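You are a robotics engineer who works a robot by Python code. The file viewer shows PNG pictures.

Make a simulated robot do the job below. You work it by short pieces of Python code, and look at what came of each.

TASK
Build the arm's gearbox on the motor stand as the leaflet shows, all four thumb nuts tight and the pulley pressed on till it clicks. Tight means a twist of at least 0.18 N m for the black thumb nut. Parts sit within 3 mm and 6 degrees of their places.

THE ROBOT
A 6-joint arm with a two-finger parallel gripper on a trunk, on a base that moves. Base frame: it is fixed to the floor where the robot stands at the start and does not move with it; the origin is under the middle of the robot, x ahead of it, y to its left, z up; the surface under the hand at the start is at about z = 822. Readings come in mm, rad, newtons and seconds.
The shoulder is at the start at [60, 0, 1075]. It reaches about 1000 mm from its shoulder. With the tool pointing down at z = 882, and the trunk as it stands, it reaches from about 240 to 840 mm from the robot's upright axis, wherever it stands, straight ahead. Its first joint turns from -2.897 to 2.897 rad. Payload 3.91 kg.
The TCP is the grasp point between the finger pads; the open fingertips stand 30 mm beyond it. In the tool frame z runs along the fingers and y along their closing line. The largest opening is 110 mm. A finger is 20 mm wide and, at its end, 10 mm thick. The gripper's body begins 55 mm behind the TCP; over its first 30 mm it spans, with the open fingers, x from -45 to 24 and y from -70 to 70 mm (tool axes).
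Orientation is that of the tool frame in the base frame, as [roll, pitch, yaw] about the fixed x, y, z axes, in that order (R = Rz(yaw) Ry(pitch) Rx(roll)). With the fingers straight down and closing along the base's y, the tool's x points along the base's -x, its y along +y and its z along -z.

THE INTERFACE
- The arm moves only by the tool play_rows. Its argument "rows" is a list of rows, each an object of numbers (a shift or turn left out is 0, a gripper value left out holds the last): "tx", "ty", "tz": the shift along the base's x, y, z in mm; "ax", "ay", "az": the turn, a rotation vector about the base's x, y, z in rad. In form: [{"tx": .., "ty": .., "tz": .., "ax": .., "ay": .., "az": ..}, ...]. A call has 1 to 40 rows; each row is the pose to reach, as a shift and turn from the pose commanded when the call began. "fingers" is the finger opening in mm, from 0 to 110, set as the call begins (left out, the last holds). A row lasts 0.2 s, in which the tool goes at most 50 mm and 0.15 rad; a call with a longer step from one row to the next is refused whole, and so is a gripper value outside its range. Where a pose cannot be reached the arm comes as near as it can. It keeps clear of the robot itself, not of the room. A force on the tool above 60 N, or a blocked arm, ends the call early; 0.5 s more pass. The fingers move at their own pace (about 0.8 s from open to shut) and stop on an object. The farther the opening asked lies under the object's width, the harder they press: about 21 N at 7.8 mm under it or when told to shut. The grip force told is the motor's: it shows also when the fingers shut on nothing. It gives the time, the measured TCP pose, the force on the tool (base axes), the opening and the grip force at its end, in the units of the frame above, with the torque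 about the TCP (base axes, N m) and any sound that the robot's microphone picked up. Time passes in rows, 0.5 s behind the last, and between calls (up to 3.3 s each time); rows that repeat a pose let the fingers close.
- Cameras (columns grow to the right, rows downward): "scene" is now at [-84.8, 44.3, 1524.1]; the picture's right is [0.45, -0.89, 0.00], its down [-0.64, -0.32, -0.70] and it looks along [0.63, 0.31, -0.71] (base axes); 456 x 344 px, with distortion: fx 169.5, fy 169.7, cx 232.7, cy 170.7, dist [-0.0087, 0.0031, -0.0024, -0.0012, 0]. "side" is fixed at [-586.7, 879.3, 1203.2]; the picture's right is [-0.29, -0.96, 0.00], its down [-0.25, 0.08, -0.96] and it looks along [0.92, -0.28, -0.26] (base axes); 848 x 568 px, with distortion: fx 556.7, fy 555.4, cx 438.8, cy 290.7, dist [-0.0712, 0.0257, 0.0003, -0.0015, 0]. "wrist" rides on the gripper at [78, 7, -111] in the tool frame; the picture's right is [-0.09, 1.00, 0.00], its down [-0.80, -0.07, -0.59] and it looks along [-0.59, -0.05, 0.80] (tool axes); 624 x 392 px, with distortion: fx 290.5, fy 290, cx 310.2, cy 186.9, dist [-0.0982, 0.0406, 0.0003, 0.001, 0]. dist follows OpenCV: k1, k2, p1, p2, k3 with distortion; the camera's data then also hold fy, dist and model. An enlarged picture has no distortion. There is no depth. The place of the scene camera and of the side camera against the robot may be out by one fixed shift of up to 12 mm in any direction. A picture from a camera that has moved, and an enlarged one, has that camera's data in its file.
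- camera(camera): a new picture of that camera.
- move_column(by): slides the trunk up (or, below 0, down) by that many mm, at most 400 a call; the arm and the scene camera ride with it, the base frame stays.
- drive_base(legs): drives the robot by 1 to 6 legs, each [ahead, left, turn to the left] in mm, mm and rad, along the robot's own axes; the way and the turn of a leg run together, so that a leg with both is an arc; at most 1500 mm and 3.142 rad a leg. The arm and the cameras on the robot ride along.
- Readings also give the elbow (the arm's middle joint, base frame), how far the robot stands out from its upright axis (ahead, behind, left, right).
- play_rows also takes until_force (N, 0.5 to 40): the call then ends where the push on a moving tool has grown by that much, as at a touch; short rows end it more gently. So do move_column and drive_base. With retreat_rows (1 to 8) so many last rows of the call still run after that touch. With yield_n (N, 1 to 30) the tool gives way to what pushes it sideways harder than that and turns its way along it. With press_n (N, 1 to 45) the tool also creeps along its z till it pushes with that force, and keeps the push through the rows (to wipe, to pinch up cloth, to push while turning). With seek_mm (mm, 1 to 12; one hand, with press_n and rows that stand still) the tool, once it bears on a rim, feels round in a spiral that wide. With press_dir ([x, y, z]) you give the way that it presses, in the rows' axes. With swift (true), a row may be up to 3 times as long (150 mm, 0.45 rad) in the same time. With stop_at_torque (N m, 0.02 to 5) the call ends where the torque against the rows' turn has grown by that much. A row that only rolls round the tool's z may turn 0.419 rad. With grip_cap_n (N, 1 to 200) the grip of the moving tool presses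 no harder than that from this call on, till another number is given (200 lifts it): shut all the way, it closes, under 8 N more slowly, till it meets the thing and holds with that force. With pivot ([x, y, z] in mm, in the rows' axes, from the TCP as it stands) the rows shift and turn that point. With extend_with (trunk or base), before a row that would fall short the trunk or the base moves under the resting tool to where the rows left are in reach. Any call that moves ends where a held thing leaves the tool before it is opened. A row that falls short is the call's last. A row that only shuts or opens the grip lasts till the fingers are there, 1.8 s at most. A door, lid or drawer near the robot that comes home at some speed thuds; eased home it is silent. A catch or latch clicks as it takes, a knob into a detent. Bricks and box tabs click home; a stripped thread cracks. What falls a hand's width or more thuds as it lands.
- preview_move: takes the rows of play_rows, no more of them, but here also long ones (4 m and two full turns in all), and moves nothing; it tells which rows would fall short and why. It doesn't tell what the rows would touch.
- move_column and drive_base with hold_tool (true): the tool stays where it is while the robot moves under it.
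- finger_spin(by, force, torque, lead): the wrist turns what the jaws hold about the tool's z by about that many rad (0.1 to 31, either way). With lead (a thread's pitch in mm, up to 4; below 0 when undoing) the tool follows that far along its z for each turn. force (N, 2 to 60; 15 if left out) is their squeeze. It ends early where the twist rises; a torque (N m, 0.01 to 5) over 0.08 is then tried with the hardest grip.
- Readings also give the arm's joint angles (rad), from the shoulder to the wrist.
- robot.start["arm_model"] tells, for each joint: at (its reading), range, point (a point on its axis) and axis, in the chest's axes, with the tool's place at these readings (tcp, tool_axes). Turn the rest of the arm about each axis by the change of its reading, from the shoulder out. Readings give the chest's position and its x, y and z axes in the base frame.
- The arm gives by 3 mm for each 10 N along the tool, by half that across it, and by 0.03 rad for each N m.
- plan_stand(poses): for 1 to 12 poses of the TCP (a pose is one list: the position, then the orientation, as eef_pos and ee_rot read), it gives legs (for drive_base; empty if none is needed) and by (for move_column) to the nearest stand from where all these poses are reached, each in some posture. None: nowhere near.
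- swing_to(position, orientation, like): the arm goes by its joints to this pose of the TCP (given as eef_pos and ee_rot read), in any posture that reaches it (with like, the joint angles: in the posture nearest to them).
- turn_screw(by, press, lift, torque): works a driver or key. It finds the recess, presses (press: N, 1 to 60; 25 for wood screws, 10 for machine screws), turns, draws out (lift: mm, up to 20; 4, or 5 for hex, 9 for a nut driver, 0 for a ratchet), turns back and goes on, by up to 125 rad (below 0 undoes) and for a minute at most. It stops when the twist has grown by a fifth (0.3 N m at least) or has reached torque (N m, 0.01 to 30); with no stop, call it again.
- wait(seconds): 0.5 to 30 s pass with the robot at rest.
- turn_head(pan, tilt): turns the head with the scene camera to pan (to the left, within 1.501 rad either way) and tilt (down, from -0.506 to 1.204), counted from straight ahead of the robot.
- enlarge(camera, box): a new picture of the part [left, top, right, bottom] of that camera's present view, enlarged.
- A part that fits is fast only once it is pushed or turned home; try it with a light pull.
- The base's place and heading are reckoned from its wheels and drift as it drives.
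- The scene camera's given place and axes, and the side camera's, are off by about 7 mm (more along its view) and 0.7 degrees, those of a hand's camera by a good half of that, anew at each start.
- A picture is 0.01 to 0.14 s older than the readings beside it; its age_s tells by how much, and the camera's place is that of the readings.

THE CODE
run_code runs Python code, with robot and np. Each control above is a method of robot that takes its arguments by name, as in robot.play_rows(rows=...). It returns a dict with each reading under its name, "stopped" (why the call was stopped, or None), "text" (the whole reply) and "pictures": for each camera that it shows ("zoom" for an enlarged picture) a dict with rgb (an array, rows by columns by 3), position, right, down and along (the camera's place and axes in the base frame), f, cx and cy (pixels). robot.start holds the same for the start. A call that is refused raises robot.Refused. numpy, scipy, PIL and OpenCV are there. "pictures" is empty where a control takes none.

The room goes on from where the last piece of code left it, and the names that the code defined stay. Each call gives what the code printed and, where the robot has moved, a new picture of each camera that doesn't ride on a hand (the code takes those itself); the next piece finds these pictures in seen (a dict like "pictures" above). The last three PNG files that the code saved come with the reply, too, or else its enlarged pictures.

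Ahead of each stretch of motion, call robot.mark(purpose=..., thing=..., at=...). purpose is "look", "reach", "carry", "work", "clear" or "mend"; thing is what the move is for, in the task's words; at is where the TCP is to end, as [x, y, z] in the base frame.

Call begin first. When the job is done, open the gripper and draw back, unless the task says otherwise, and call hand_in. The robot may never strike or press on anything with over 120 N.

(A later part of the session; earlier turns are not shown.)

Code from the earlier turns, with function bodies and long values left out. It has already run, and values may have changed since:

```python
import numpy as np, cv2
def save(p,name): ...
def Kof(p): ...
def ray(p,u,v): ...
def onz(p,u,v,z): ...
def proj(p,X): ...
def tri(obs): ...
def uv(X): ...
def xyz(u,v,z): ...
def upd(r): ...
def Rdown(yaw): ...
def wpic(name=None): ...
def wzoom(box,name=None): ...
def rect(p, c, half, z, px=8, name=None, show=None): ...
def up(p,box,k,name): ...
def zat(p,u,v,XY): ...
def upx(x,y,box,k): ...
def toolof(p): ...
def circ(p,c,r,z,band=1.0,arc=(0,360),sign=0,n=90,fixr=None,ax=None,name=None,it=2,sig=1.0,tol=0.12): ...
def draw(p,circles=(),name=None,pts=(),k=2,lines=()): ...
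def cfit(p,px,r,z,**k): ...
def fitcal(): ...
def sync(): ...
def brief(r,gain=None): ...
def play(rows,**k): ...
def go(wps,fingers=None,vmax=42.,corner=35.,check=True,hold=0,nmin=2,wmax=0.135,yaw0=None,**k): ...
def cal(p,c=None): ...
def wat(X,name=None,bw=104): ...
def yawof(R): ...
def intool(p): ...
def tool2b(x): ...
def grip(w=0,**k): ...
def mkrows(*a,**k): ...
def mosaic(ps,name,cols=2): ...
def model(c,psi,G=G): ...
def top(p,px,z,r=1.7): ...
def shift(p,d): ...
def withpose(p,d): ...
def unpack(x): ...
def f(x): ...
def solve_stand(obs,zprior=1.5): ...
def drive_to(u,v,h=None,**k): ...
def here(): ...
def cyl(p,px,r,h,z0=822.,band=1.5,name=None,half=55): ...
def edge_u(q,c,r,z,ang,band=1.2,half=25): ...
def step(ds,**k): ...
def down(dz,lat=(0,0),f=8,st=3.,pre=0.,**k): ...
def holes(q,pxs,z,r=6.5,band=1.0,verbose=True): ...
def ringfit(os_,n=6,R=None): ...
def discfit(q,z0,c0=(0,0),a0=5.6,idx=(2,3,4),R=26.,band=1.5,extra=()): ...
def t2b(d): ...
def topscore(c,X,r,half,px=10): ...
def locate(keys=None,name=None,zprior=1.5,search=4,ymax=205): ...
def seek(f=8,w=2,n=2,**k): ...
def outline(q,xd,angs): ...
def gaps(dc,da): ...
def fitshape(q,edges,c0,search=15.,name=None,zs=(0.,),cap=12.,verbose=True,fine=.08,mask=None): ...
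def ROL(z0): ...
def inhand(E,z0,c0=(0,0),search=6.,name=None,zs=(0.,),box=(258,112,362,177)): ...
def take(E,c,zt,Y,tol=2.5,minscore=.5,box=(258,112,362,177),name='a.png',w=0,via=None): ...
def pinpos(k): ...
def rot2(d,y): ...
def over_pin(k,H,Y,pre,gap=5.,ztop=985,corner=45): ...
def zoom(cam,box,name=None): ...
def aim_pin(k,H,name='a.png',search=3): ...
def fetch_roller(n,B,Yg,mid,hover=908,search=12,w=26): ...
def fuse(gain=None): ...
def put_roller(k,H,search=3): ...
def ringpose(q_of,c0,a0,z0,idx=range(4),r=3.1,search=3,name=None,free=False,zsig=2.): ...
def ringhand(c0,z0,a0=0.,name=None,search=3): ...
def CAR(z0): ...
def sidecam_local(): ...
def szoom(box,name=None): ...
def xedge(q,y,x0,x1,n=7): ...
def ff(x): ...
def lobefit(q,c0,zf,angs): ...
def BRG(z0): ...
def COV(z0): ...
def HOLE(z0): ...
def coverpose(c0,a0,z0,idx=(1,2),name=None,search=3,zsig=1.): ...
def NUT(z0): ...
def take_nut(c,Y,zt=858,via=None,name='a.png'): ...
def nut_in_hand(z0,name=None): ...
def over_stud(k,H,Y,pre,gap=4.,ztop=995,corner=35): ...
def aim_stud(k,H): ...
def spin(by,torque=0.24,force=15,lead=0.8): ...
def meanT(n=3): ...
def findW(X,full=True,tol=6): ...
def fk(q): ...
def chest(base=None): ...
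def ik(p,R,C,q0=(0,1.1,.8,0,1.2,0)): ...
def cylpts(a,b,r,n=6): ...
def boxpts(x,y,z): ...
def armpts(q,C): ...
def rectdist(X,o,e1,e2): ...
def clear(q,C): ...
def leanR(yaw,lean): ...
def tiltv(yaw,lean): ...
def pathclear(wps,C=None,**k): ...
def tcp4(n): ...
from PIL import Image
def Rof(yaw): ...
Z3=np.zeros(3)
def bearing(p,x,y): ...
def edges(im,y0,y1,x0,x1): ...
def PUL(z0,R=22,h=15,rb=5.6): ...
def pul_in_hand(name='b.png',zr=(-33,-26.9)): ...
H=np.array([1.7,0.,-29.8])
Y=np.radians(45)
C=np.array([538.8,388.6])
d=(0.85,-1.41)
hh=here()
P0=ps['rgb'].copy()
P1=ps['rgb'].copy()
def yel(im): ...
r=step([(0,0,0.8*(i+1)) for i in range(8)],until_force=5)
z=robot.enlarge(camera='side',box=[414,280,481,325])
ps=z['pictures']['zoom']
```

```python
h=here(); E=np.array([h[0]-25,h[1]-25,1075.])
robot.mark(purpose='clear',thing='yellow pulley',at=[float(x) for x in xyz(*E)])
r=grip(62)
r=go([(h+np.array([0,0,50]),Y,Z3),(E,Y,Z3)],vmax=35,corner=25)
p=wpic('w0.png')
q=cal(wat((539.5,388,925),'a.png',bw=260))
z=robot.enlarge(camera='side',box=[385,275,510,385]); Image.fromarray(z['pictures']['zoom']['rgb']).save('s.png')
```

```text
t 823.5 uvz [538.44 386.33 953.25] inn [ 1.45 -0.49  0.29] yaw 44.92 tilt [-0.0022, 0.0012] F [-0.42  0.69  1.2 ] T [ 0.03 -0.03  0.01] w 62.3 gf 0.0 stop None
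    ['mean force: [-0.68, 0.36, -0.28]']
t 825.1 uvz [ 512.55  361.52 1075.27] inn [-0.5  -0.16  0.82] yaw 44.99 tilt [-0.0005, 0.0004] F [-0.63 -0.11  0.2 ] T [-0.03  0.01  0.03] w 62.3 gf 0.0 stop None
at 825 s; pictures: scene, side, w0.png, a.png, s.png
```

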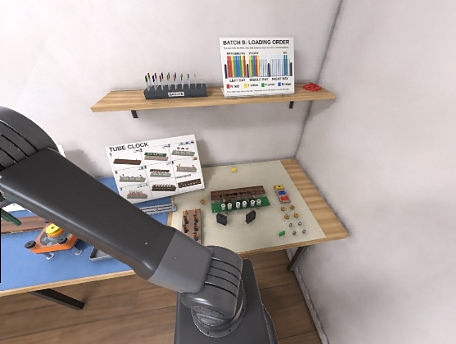

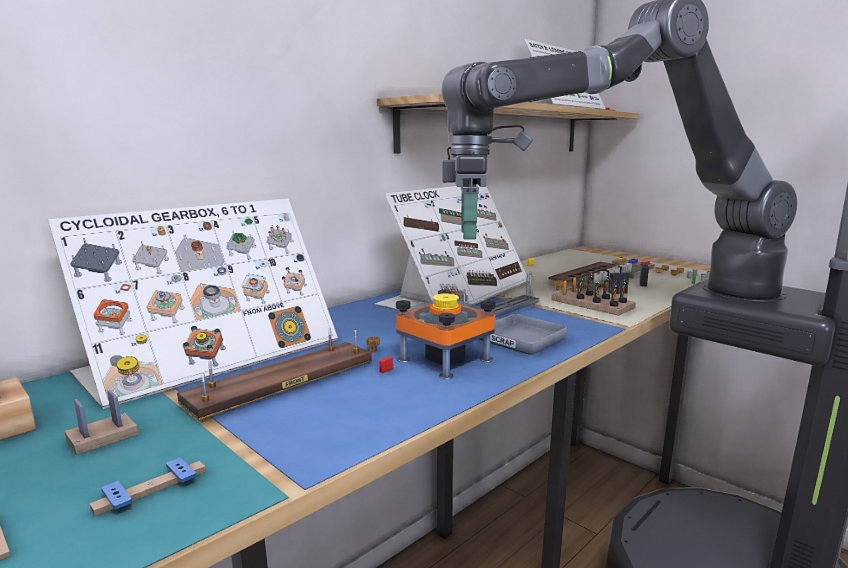

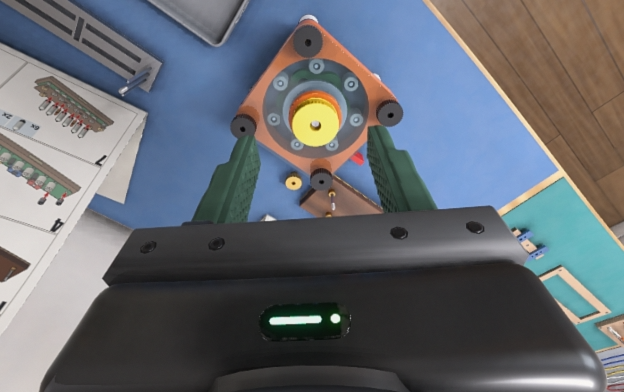

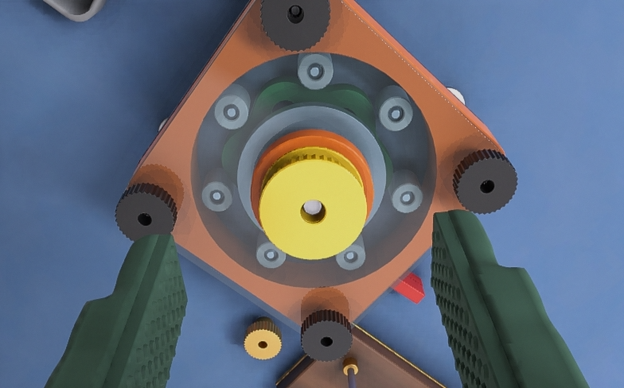

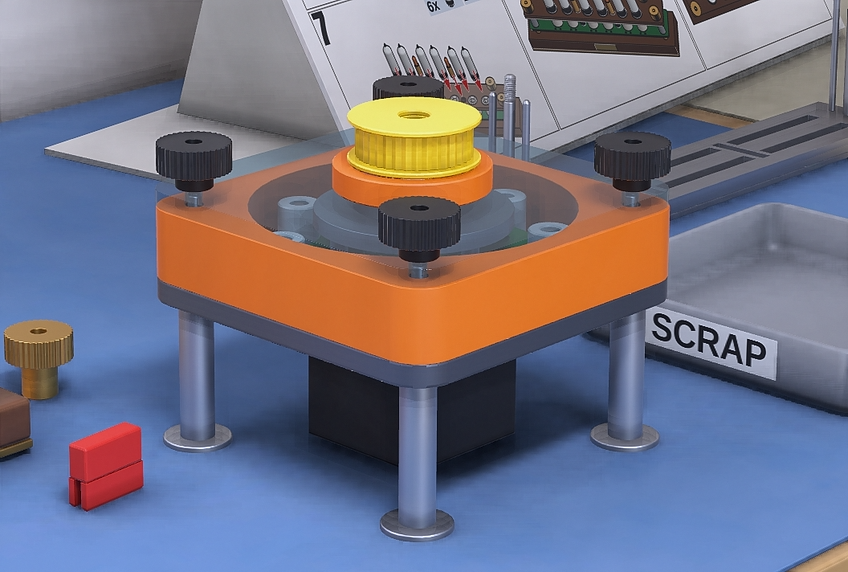

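```python
a=np.asarray(robot.start['pictures']['side']['rgb']).astype(np.uint8); b=np.asarray(robot.camera(camera='side')['pictures']['side']['rgb']).astype(np.uint8)
k=lambda im: cv2.resize(im[200:520,0:760],None,fx=1.5,fy=1.5,interpolation=cv2.INTER_CUBIC)
Image.fromarray(np.vstack([k(a),k(b)])).save('cmp.png')
z=zoom('side',[165,295,330,385],'l.png')
z=robot.enlarge(camera='side',box=[414,280,481,325]); ps=z['pictures']['zoom']; Image.fromarray(ps['rgb']).save('s.png'); print(yel(ps['rgb']))
```

```text
(np.int64(184), np.int64(361))
at 825 s; pictures: cmp.png, l.png, s.png
```

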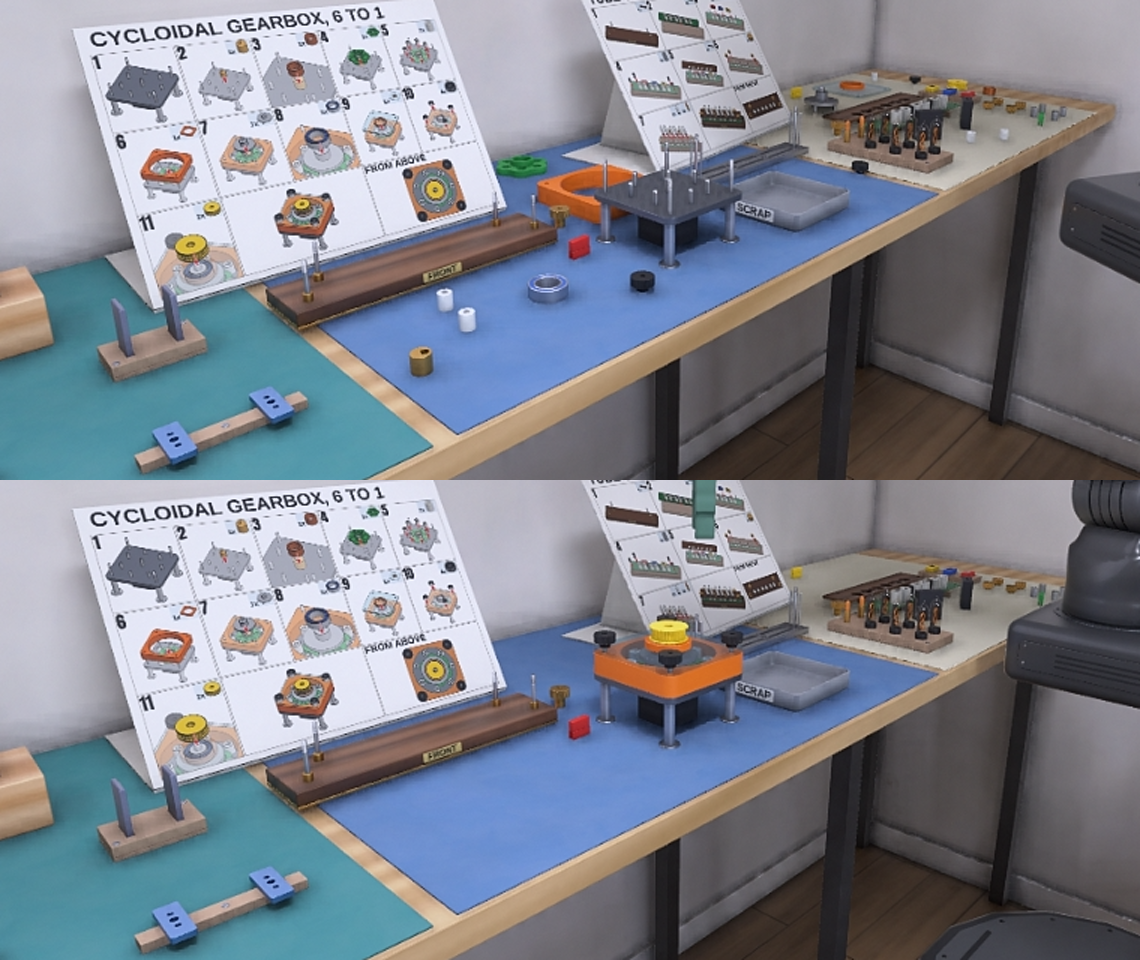

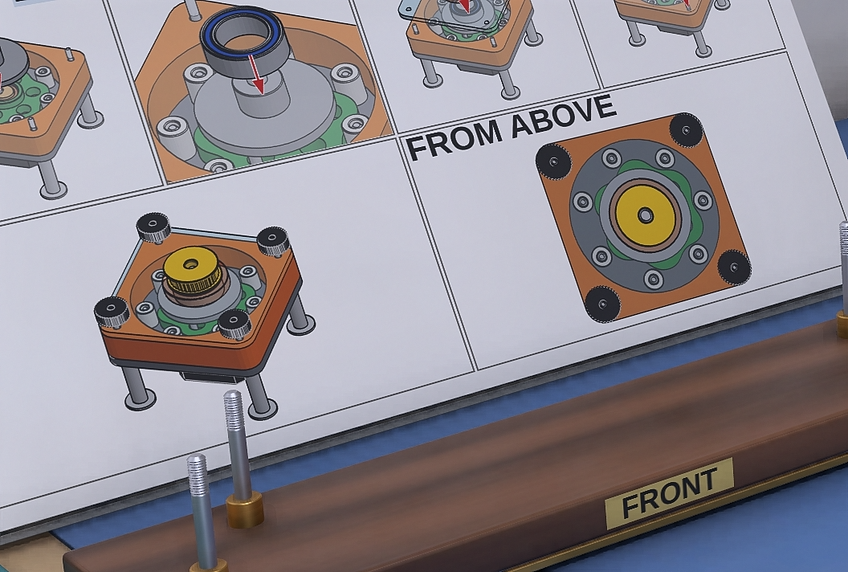

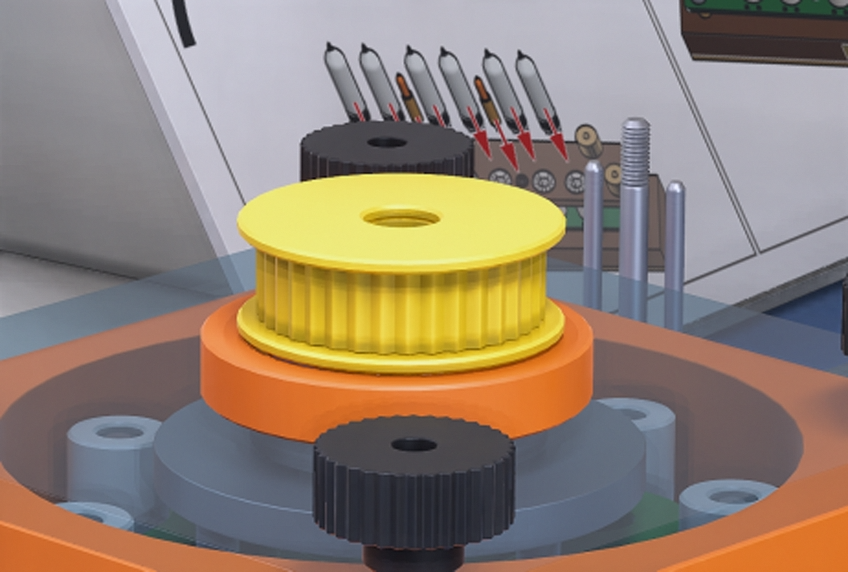

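Request:
hand_in()

```text
Handed in.
```

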